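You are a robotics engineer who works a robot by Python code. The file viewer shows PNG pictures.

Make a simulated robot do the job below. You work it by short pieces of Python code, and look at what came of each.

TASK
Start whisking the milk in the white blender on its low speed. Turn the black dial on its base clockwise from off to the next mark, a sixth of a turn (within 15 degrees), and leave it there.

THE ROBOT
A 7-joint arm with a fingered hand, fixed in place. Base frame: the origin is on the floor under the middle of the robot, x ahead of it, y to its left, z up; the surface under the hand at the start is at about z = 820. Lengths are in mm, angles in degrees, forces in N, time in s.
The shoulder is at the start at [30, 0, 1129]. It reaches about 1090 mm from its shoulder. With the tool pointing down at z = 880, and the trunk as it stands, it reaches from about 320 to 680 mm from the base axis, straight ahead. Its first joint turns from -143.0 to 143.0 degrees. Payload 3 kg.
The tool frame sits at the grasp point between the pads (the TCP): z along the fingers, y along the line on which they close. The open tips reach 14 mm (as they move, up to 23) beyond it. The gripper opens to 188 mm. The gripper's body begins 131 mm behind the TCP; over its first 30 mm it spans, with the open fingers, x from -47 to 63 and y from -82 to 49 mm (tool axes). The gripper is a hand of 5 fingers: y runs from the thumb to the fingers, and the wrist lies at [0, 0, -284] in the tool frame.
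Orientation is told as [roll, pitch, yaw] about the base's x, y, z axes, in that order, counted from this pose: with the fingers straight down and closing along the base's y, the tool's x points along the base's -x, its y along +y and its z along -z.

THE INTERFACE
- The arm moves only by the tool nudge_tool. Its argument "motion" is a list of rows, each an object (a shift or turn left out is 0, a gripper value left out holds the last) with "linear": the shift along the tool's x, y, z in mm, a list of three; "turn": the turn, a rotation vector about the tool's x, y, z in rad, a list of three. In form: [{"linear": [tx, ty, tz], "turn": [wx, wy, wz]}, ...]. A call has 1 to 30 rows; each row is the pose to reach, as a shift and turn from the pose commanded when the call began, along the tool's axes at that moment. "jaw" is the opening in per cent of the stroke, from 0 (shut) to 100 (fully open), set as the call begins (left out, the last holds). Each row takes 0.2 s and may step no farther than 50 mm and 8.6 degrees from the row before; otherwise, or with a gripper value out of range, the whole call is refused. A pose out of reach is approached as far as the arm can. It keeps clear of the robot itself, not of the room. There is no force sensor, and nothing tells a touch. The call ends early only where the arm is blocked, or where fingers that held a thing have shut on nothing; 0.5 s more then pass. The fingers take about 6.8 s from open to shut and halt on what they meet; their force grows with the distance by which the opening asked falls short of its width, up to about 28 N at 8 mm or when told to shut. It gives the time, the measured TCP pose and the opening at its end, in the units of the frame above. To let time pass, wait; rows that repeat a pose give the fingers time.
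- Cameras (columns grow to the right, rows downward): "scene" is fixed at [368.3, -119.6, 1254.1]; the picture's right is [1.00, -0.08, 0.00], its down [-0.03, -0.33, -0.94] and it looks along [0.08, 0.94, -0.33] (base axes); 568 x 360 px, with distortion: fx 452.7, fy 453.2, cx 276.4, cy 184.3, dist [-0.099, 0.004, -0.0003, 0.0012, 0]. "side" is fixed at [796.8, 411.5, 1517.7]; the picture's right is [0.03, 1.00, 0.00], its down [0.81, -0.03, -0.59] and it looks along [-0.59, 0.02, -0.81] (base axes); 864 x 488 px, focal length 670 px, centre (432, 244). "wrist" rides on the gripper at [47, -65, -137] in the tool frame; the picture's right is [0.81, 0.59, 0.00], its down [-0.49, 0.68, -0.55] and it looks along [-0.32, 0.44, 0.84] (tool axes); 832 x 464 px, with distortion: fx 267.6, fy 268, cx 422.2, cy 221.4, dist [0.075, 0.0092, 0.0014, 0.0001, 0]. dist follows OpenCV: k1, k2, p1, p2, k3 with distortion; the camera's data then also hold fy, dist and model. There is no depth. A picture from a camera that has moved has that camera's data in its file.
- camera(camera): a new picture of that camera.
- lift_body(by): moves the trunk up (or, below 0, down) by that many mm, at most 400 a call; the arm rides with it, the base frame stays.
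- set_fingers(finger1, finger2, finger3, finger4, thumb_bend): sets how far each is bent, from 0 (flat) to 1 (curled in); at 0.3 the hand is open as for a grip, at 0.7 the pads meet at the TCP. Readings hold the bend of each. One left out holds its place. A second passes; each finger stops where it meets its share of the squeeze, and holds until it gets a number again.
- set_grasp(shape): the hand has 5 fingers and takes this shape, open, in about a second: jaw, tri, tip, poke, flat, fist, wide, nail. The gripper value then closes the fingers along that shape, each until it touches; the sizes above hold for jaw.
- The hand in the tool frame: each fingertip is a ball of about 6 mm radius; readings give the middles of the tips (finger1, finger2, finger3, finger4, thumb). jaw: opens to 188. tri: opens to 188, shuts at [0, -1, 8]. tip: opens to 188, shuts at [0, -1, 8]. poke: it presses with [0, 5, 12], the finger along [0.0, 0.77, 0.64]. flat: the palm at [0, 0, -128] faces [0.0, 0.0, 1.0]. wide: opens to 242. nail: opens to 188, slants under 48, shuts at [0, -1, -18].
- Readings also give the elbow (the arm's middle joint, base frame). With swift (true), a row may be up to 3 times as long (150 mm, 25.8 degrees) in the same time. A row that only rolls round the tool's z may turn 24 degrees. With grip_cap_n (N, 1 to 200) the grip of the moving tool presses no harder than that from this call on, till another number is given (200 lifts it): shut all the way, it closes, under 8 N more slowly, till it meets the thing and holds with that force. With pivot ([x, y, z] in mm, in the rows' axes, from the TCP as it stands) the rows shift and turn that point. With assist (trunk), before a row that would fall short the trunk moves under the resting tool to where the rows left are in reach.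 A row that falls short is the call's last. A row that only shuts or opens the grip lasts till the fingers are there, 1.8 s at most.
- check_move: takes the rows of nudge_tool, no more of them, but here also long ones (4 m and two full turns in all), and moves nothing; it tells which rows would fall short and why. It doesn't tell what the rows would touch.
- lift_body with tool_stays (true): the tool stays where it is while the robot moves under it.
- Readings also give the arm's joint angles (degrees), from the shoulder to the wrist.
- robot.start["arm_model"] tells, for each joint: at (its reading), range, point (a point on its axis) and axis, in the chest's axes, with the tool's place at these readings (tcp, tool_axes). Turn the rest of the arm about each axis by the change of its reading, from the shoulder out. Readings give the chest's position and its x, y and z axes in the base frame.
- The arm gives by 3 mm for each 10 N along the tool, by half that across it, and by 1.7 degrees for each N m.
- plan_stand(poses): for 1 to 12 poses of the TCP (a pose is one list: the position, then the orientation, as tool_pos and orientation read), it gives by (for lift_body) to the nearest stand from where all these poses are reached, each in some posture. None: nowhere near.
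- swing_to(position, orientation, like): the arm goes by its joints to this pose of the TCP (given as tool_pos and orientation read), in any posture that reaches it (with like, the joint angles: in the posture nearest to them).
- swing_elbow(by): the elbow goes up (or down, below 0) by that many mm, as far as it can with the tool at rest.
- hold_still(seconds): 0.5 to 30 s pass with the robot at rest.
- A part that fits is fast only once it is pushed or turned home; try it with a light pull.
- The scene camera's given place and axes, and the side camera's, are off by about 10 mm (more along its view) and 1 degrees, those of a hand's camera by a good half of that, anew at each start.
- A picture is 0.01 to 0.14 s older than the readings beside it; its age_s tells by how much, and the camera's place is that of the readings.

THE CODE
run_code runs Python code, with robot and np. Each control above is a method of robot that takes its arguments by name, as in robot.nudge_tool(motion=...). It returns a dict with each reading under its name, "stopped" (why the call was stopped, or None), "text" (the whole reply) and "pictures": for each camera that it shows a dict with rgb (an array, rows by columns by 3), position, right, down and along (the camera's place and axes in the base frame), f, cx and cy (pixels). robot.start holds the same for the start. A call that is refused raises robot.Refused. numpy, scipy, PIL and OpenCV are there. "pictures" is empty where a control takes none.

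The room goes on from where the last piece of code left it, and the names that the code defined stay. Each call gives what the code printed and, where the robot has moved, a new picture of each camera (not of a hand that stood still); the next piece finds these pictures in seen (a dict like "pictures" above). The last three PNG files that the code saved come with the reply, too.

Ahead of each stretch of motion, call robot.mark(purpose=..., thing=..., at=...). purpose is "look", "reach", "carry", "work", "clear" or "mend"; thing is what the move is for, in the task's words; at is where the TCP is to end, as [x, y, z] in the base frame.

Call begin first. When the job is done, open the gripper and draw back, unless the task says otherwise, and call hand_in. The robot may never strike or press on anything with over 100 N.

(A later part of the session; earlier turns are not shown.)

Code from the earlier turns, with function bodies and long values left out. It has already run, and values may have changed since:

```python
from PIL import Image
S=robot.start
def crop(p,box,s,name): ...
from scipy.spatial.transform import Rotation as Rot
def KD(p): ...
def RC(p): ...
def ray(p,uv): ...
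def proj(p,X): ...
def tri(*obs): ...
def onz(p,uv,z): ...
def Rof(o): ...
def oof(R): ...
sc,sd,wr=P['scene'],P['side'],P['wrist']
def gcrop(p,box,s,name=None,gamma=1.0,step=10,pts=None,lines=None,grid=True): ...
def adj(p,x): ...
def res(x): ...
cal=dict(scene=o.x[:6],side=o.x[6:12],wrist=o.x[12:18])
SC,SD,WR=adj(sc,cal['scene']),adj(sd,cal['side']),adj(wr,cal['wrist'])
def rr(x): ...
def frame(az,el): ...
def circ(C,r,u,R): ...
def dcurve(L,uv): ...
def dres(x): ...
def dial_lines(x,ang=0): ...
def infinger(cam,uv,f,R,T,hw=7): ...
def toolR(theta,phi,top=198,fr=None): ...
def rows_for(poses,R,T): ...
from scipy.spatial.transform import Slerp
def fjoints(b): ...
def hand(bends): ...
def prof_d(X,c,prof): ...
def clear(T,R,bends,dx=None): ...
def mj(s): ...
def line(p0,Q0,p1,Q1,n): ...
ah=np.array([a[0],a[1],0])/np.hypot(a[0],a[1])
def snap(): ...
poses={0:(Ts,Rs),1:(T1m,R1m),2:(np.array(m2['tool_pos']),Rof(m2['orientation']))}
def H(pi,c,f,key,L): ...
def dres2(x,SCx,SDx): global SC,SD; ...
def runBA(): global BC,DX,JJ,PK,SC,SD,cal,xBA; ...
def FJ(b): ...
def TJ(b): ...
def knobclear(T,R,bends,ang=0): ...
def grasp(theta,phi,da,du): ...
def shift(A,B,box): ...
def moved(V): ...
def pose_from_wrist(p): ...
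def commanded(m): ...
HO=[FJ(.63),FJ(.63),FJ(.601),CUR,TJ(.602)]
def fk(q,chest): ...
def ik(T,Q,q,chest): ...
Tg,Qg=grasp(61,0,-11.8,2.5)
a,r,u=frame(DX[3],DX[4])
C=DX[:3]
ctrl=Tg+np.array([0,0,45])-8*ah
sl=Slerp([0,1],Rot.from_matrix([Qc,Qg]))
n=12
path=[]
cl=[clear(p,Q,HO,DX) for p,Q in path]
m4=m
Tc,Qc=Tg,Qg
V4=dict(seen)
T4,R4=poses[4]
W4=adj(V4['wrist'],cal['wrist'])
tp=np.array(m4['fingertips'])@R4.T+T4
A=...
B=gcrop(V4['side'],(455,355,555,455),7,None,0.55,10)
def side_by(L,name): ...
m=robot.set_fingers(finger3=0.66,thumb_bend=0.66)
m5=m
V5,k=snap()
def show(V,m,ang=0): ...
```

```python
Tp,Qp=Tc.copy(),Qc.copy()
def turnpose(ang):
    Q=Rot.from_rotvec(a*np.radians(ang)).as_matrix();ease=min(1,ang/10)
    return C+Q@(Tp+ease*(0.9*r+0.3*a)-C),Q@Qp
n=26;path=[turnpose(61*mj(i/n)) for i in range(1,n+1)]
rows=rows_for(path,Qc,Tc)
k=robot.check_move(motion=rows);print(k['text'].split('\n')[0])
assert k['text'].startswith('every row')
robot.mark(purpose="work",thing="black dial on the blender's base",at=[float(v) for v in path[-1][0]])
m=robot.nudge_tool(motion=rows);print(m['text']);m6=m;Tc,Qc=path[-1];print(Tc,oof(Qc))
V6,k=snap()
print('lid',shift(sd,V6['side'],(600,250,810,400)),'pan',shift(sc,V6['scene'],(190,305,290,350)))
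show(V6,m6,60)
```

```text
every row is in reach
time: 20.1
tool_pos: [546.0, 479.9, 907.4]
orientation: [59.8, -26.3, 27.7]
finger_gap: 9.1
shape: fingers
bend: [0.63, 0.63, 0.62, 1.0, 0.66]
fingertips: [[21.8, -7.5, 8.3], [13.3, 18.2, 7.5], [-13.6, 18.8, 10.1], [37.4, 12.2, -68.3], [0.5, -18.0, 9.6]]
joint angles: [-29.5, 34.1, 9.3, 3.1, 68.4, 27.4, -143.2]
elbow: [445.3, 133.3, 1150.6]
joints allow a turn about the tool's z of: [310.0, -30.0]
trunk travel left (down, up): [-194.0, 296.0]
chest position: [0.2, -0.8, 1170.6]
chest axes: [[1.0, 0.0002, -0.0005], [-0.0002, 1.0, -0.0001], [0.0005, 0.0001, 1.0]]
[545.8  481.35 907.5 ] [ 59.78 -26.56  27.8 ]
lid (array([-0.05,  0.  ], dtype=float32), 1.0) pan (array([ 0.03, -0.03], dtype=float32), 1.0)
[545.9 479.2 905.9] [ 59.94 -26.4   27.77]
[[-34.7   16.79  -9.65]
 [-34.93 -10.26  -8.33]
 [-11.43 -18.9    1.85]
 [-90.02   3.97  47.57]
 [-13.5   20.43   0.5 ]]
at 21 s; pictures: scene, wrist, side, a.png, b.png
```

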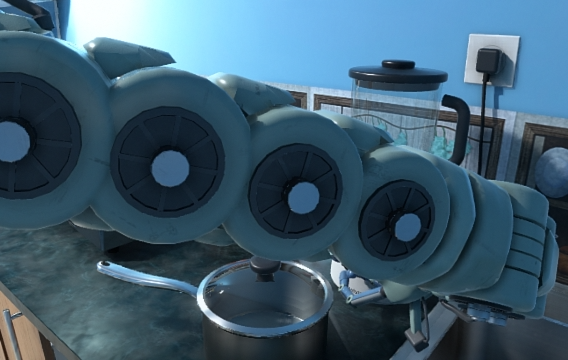

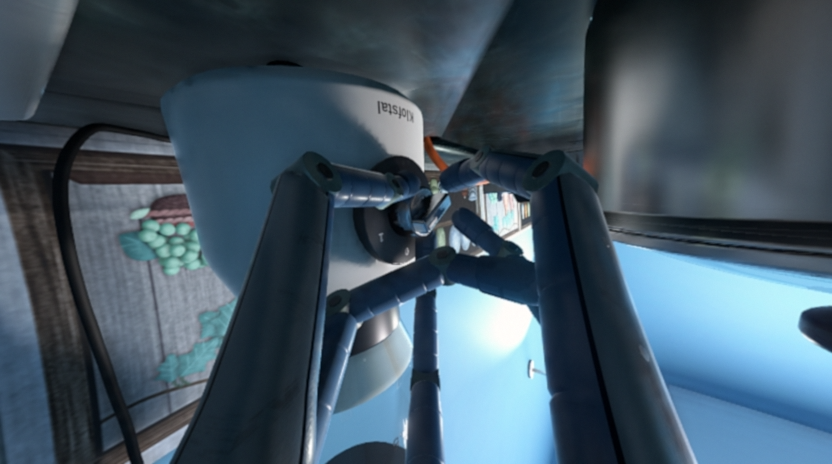

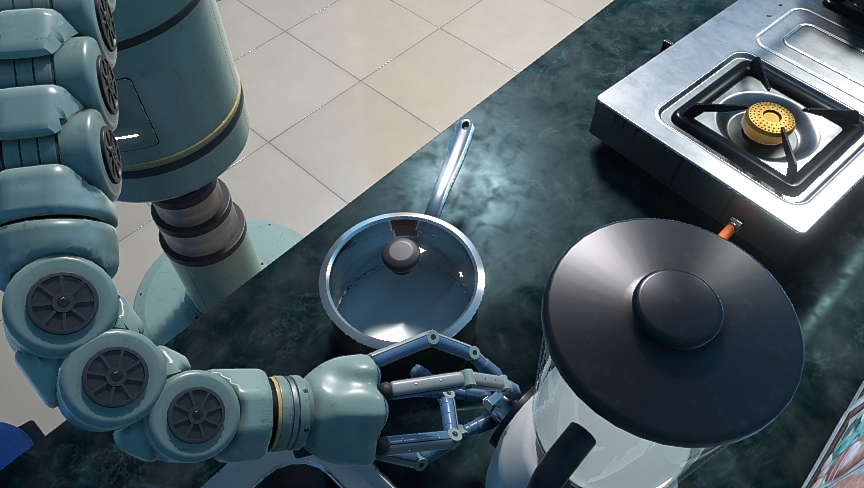

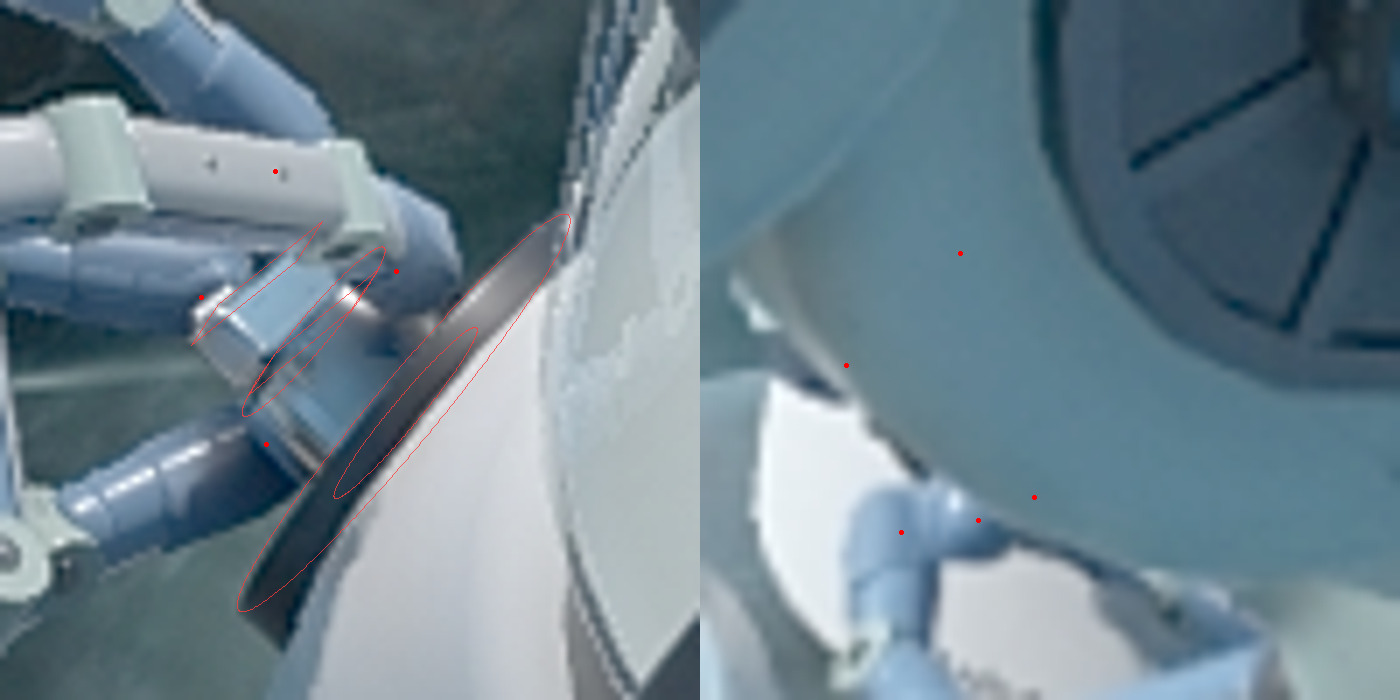

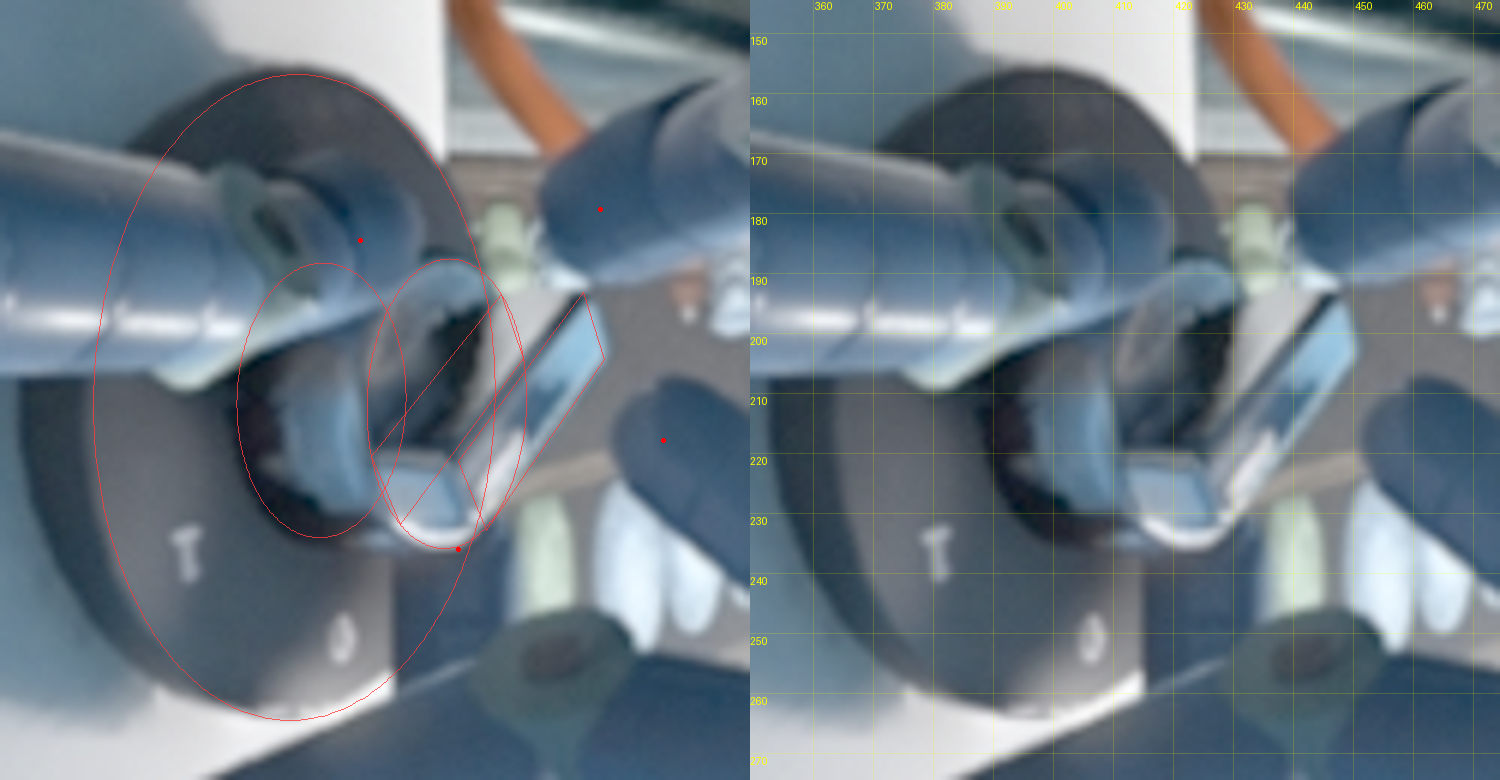

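```python
u60=Rot.from_rotvec(a*np.radians(60)).apply(u)
Te=Tc+np.array([0,0,150])+85*r-75*ah;Qe=toolR(61,35,fr=(a,r,u))
c1=Tc+55*u60-18*a;c2=Te-np.array([0,0,60])+15*ah
sl=Slerp([0,1],Rot.from_matrix([Qc,Qe]));n=16;path=[]
for i in range(1,n+1):
    s=mj(i/n);path.append(((1-s)**3*Tc+3*s*(1-s)**2*c1+3*s*s*(1-s)*c2+s**3*Te,sl(s*s).as_matrix()))
cl=[clear(p,Q,HO,DX) for p,Q in path];kc=[min(min(v) for v in knobclear(p,Q,HO,60).values()) for p,Q in path]
for (p,Q),c,kk in zip(path,cl,kc): print(p,c,kk)
rows=rows_for(path,Qc,Tc);k=robot.check_move(motion=rows);print(k['text'].split('\n')[0])
assert k['text'].startswith('every row') and min(c['pan'][0] for c in cl)>15 and min(c['plate'][0] for c in cl)>2.5 and min(kc)>4
robot.mark(purpose="clear",thing="black dial on the blender's base",at=[float(v) for v in Te])
m=robot.set_fingers(finger3=0.6,thumb_bend=0.6);print(m['bend'],m['fingertips'])
assert m['bend'][2]<=.61 and m['bend'][4]<=.61
m=robot.nudge_tool(motion=rows);print(m['text']);m7=m;Tc,Qc=path[-1]
```

```text
[546.51 479.81 908.47] {'pan': (25.5, 'f2'), 'bl': (9.1, 'th'), 'plate': (3.5, 'th'), 'top': (55.4, 'cam')} 5.2
[548.42 475.41 911.35] {'pan': (27.2, 'f2'), 'bl': (11.1, 'f3'), 'plate': (5.4, 'th'), 'top': (58.4, 'cam')} 6.6
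[551.08 468.47 916.19] {'pan': (29.4, 'f1'), 'bl': (14.5, 'f3'), 'plate': (8.6, 'th'), 'top': (63.4, 'th')} 9.4
[554.01 459.34 923.13] {'pan': (31.2, 'f1'), 'bl': (20.0, 'f3'), 'plate': (13.8, 'th'), 'top': (70.4, 'th')} 12.8
[556.74 448.45 932.21] {'pan': (33.4, 'f1'), 'bl': (27.8, 'f3'), 'plate': (22.9, 'th'), 'top': (79.7, 'th')} 22.0
[558.91 436.38 943.35] {'pan': (36.0, 'f1'), 'bl': (39.0, 'f3'), 'plate': (35.7, 'th'), 'top': (91.1, 'th')} 36.4
[560.3  423.79 956.31] {'pan': (40.8, 'f1'), 'bl': (52.7, 'f3'), 'plate': (51.1, 'th'), 'top': (104.4, 'th')} 53.3
[560.82 411.42 970.67] {'pan': (49.7, 'f1'), 'bl': (67.2, 'f3'), 'plate': (68.1, 'th'), 'top': (119.3, 'th')} 71.0
[560.49 399.97 985.85] {'pan': (61.6, 'f1'), 'bl': (81.9, 'f3'), 'plate': (85.5, 'th'), 'top': (135.1, 'th')} 88.9
[ 559.47  390.01 1001.18] {'pan': (74.9, 'f1'), 'bl': (94.2, 'f3'), 'plate': (102.6, 'th'), 'top': (151.3, 'th')} 106.2
[ 557.97  381.95 1015.93] {'pan': (87.7, 'f1'), 'bl': (99.4, 'f3'), 'plate': (118.3, 'th'), 'top': (167.0, 'th')} 122.1
[ 556.24  375.94 1029.39] {'pan': (99.2, 'f1'), 'bl': (103.7, 'f3'), 'plate': (132.0, 'th'), 'top': (181.5, 'th')} 135.8
[ 554.53  371.86 1040.88] {'pan': (109.1, 'f1'), 'bl': (106.8, 'f3'), 'plate': (143.3, 'th'), 'top': (193.9, 'th')} 147.1
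[ 553.08  369.4  1049.76] {'pan': (116.9, 'f1'), 'bl': (108.4, 'f3'), 'plate': (151.7, 'th'), 'top': (203.1, 'f1')} 155.5
[ 552.1   368.16 1055.48] {'pan': (122.0, 'f1'), 'bl': (109.0, 'f3'), 'plate': (156.9, 'th'), 'top': (208.9, 'f1')} 160.7
[ 551.74  367.79 1057.5 ] {'pan': (123.8, 'f1'), 'bl': (109.2, 'f3'), 'plate': (158.8, 'th'), 'top': (210.9, 'f1')} 162.6
every row is in reach
[0.63, 0.63, 0.6, 1.0, 0.6] [[21.8, -7.5, 8.3], [13.3, 18.2, 7.5], [-17.2, 24.4, 7.5], [37.4, 12.2, -68.3], [-0.6, -30.6, 8.0]]
time: 28.7
tool_pos: [553.0, 366.7, 1056.5]
orientation: [30.3, -30.8, 43.6]
finger_gap: 16.4
shape: fingers
bend: [0.63, 0.63, 0.6, 1.0, 0.6]
fingertips: [[21.8, -7.5, 8.3], [13.3, 18.2, 7.5], [-16.8, 23.9, 7.1], [37.4, 12.2, -68.3], [-0.6, -30.6, 8.0]]
joint angles: [-24.7, 18.1, 8.9, 14.7, 35.4, 21.5, -148.0]
elbow: [399.7, 84.9, 1395.5]
joints allow a turn about the tool's z of: [320.0, -20.0]
trunk travel left (down, up): [-194.0, 296.0]
chest position: [-0.5, -0.9, 1170.5]
chest axes: [[1.0, 0.0, 0.0002], [0.0, 1.0, 0.0], [-0.0002, 0.0, 1.0]]
at 29 s; pictures: scene, wrist, side
```

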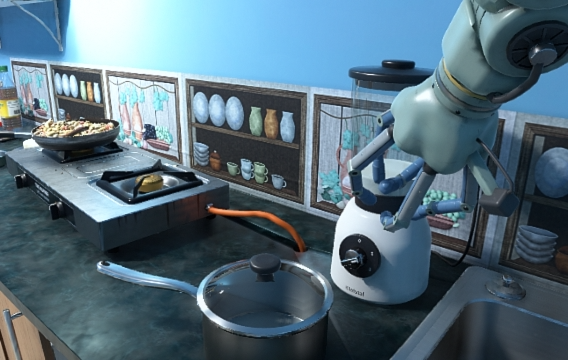

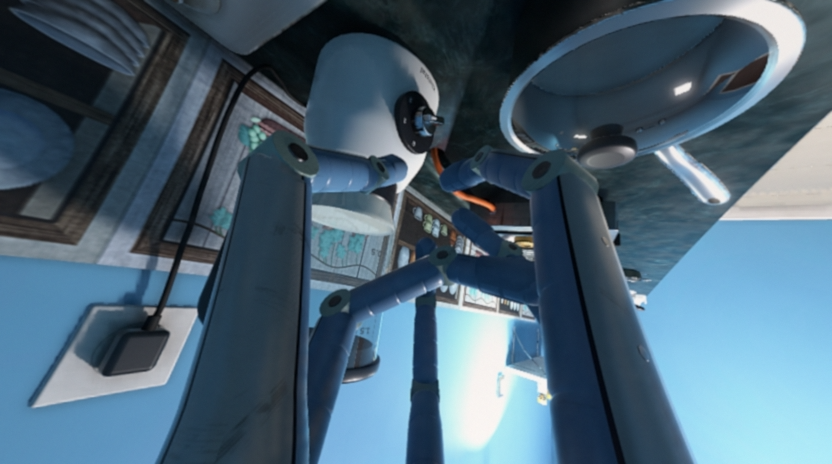

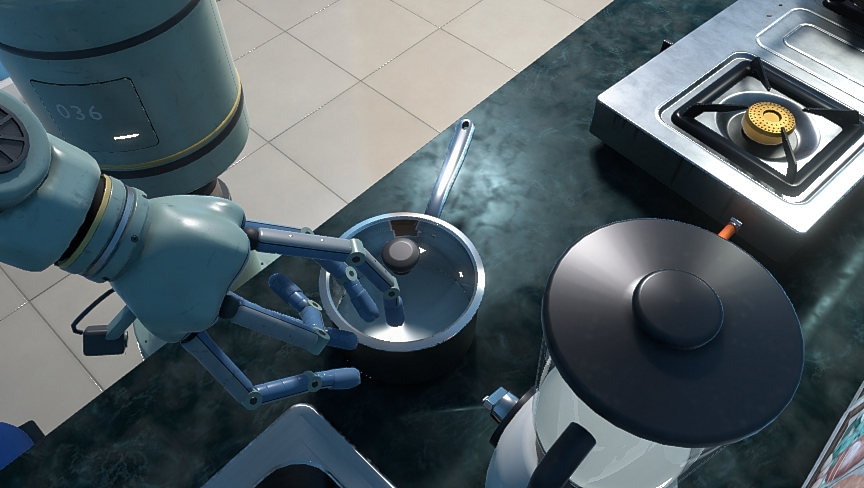

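```python
V7,k=snap();moved(V7)
side_by([gcrop(V7['scene'],(330,226,390,286),11,None,0.55,grid=False),gcrop(V7['scene'],(330,226,390,286),11,None,0.55,lines=[proj(SC,L) for L in dial_lines(DX,60)[3:]],grid=False)],'a.png')
side_by([gcrop(V7['side'],(475,378,530,433),12,None,0.55,grid=False),gcrop(V7['side'],(475,378,530,433),12,None,0.55,lines=[proj(SD,L) for L in dial_lines(DX,60)[3:]],grid=False)],'b.png')
side_by([gcrop(sd,(520,340,720,488),3,None,0.7,grid=False),gcrop(V7['side'],(520,340,720,488),3,None,0.7,grid=False)],'c.png')
print(clear(Tc,Qc,[.3]*5,DX));tp=np.array(S['fingertips'])@Qc.T+Tc;print(tp,(tp-C)@np.array([a,r,u]).T)
```

```text
blender lid (array([-0.03,  0.01], dtype=float32), 1.0) blender base (array([0.01, 0.  ], dtype=float32), 1.0) pan (array([ 0.04, -0.02], dtype=float32), 1.0)
{'pan': (83.8, 'f1'), 'bl': (72.1, 'f3'), 'plate': (174.4, 'f4'), 'top': (163.3, 'f1')}
[[ 516.53  302.88  989.95]
 [ 451.3   374.6  1057.7 ]
 [ 525.29  444.71 1116.17]
 [ 635.48  415.77 1086.69]
 [ 629.92  328.5  1007.8 ]] [[-171.08  113.3    76.52]
 [-171.5    16.41  144.36]
 [ -72.96   17.83  208.37]
 [ -12.7   115.46  182.18]
 [ -73.13  174.08   99.83]]
at 32 s; pictures: a.png, b.png, c.png
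```

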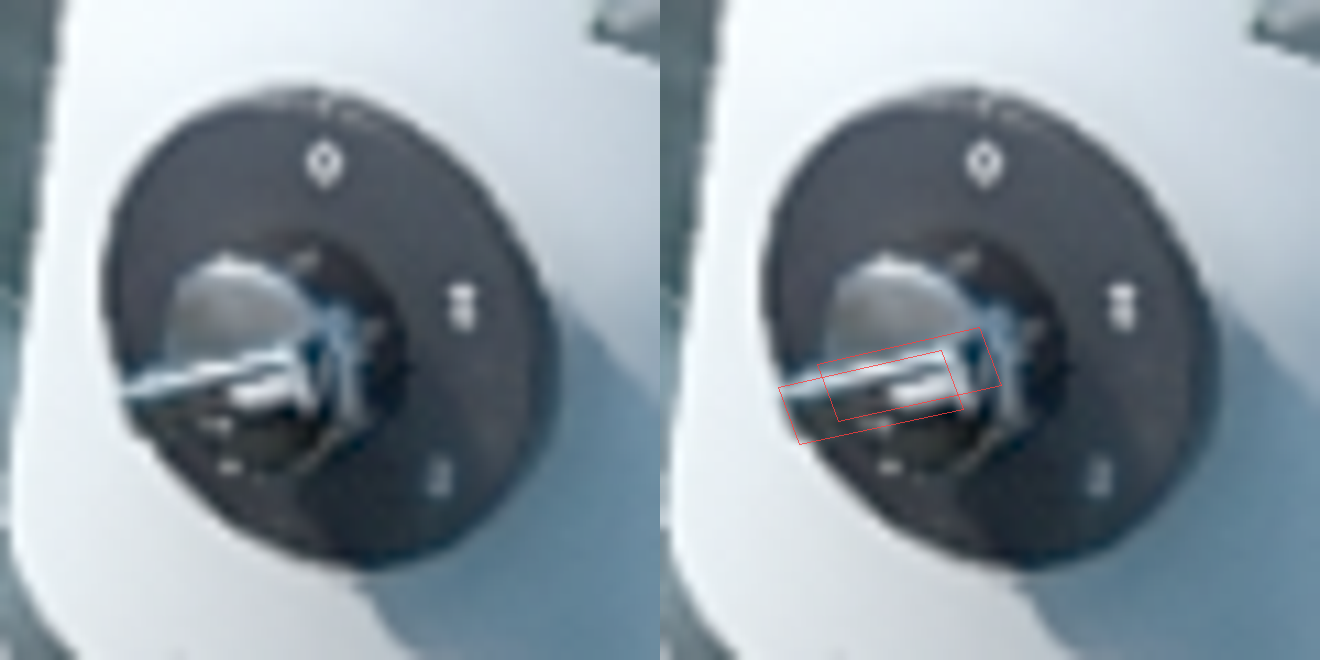

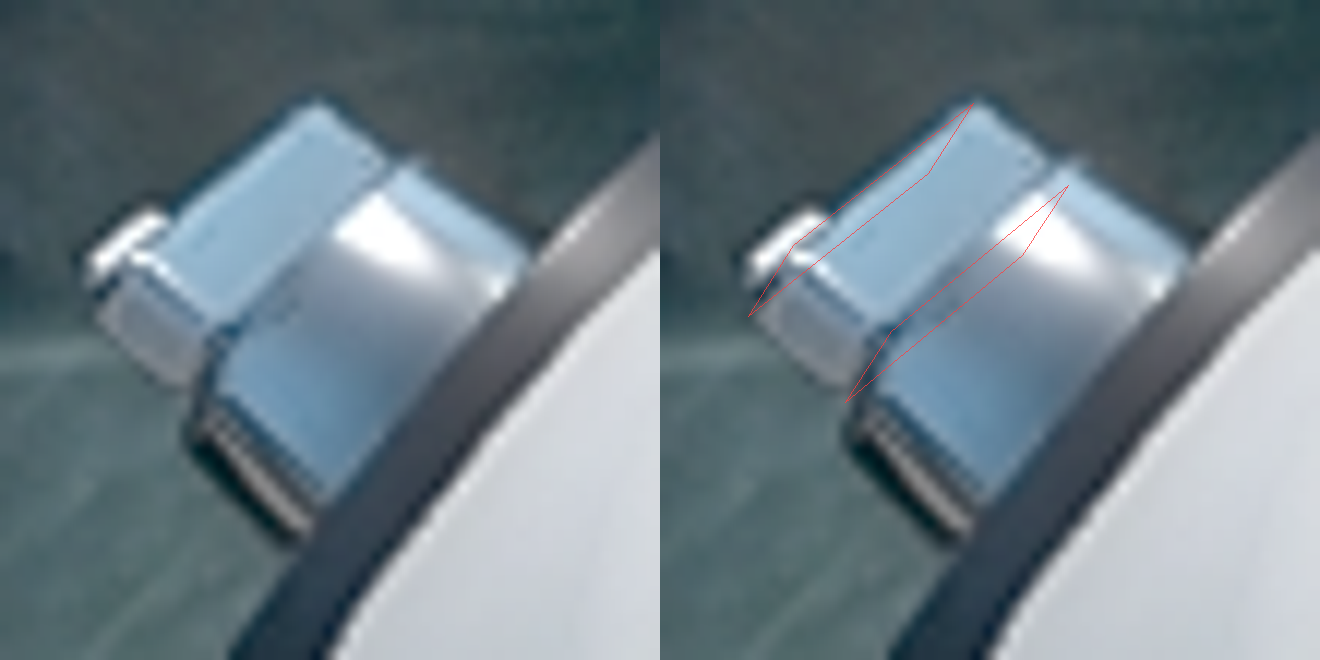

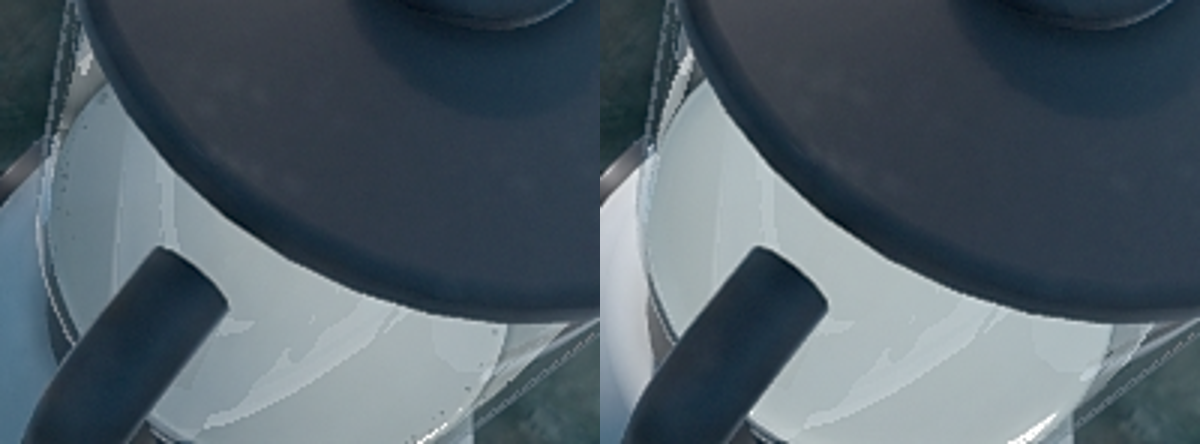

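```python
robot.mark(purpose="clear",thing="black dial on the blender's base",at=[float(v) for v in Tc])
m=robot.set_grasp(shape="jaw");print(m['text'])
V8,k=snap()
gcrop(V8['scene'],(320,150,440,310),6,'a.png',0.6,grid=False)
```

```text
time: 33.1
tool_pos: [552.8, 366.8, 1056.4]
orientation: [30.3, -30.8, 43.6]
finger_gap: 108.3
shape: jaw
bend: [0.47, 0.47, 0.47, 0.47, 0.47]
fingertips: [[56.5, -18.3, 7.8], [35.5, 49.1, 8.7], [-34.5, 48.5, 7.6], [-56.4, -18.2, 7.8], [0.0, -61.1, 8.5]]
joint angles: [-24.7, 18.1, 8.9, 14.7, 35.4, 21.5, -148.0]
elbow: [399.7, 84.9, 1395.5]
trunk travel left (down, up): [-194.0, 296.0]
chest position: [-0.3, -0.9, 1170.5]
chest axes: [[1.0, 0.0, 0.0], [0.0, 1.0, 0.0], [0.0, 0.0, 1.0]]
at 34 s; pictures: scene, wrist, side, a.png
```

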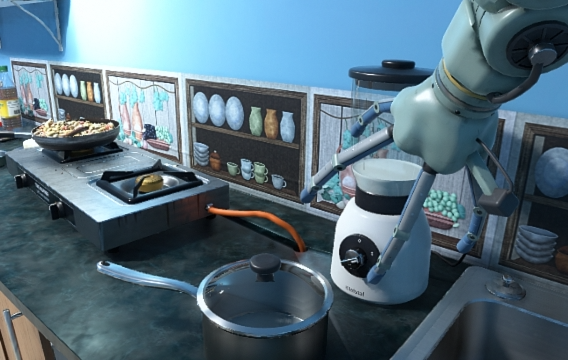

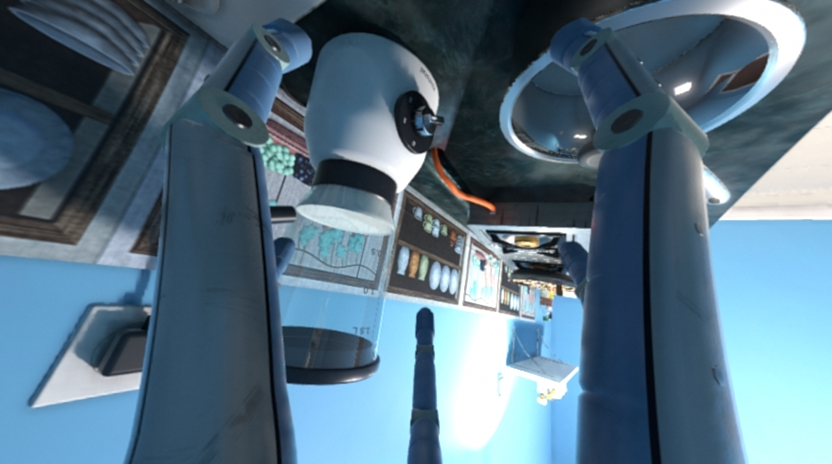

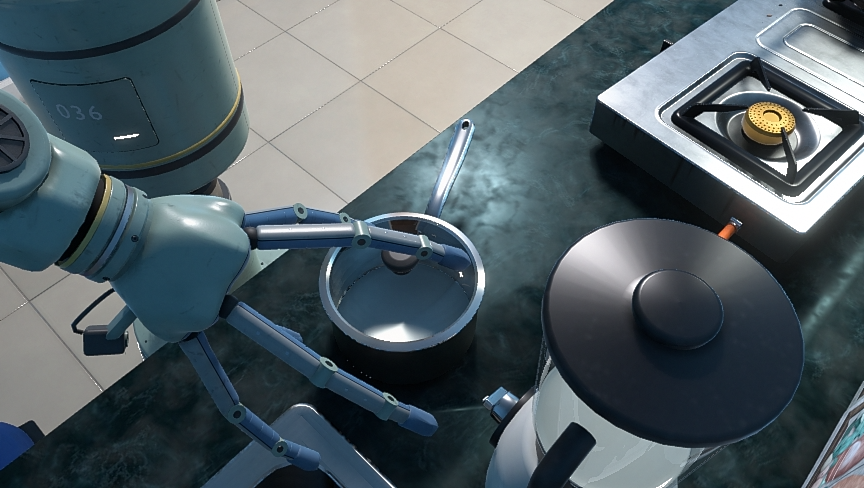

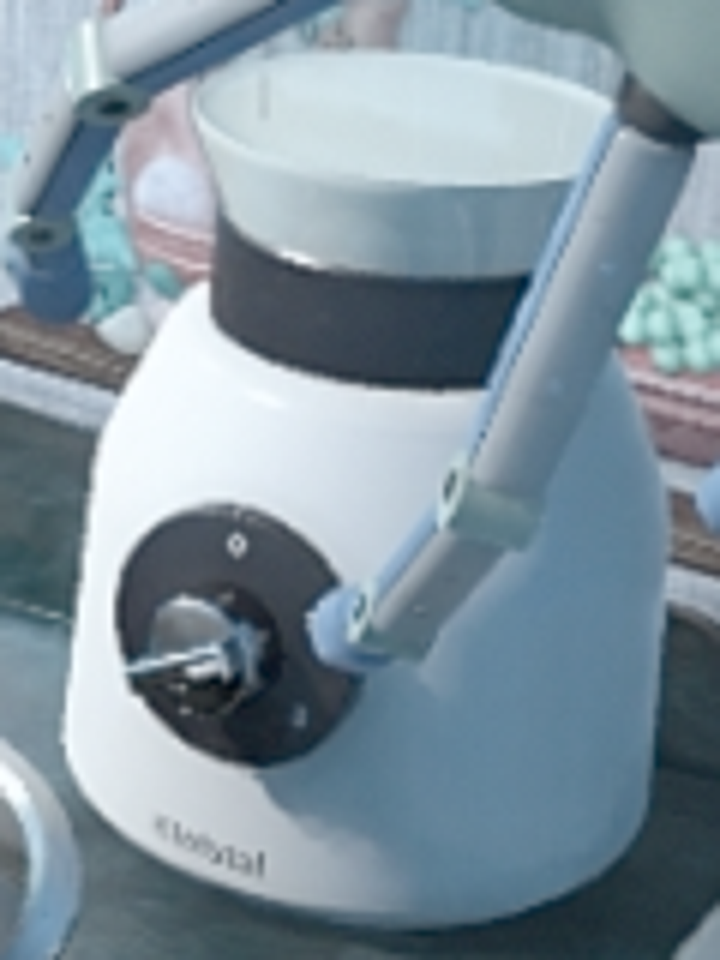

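Request:
hand_in()

```text
Handed in.
```

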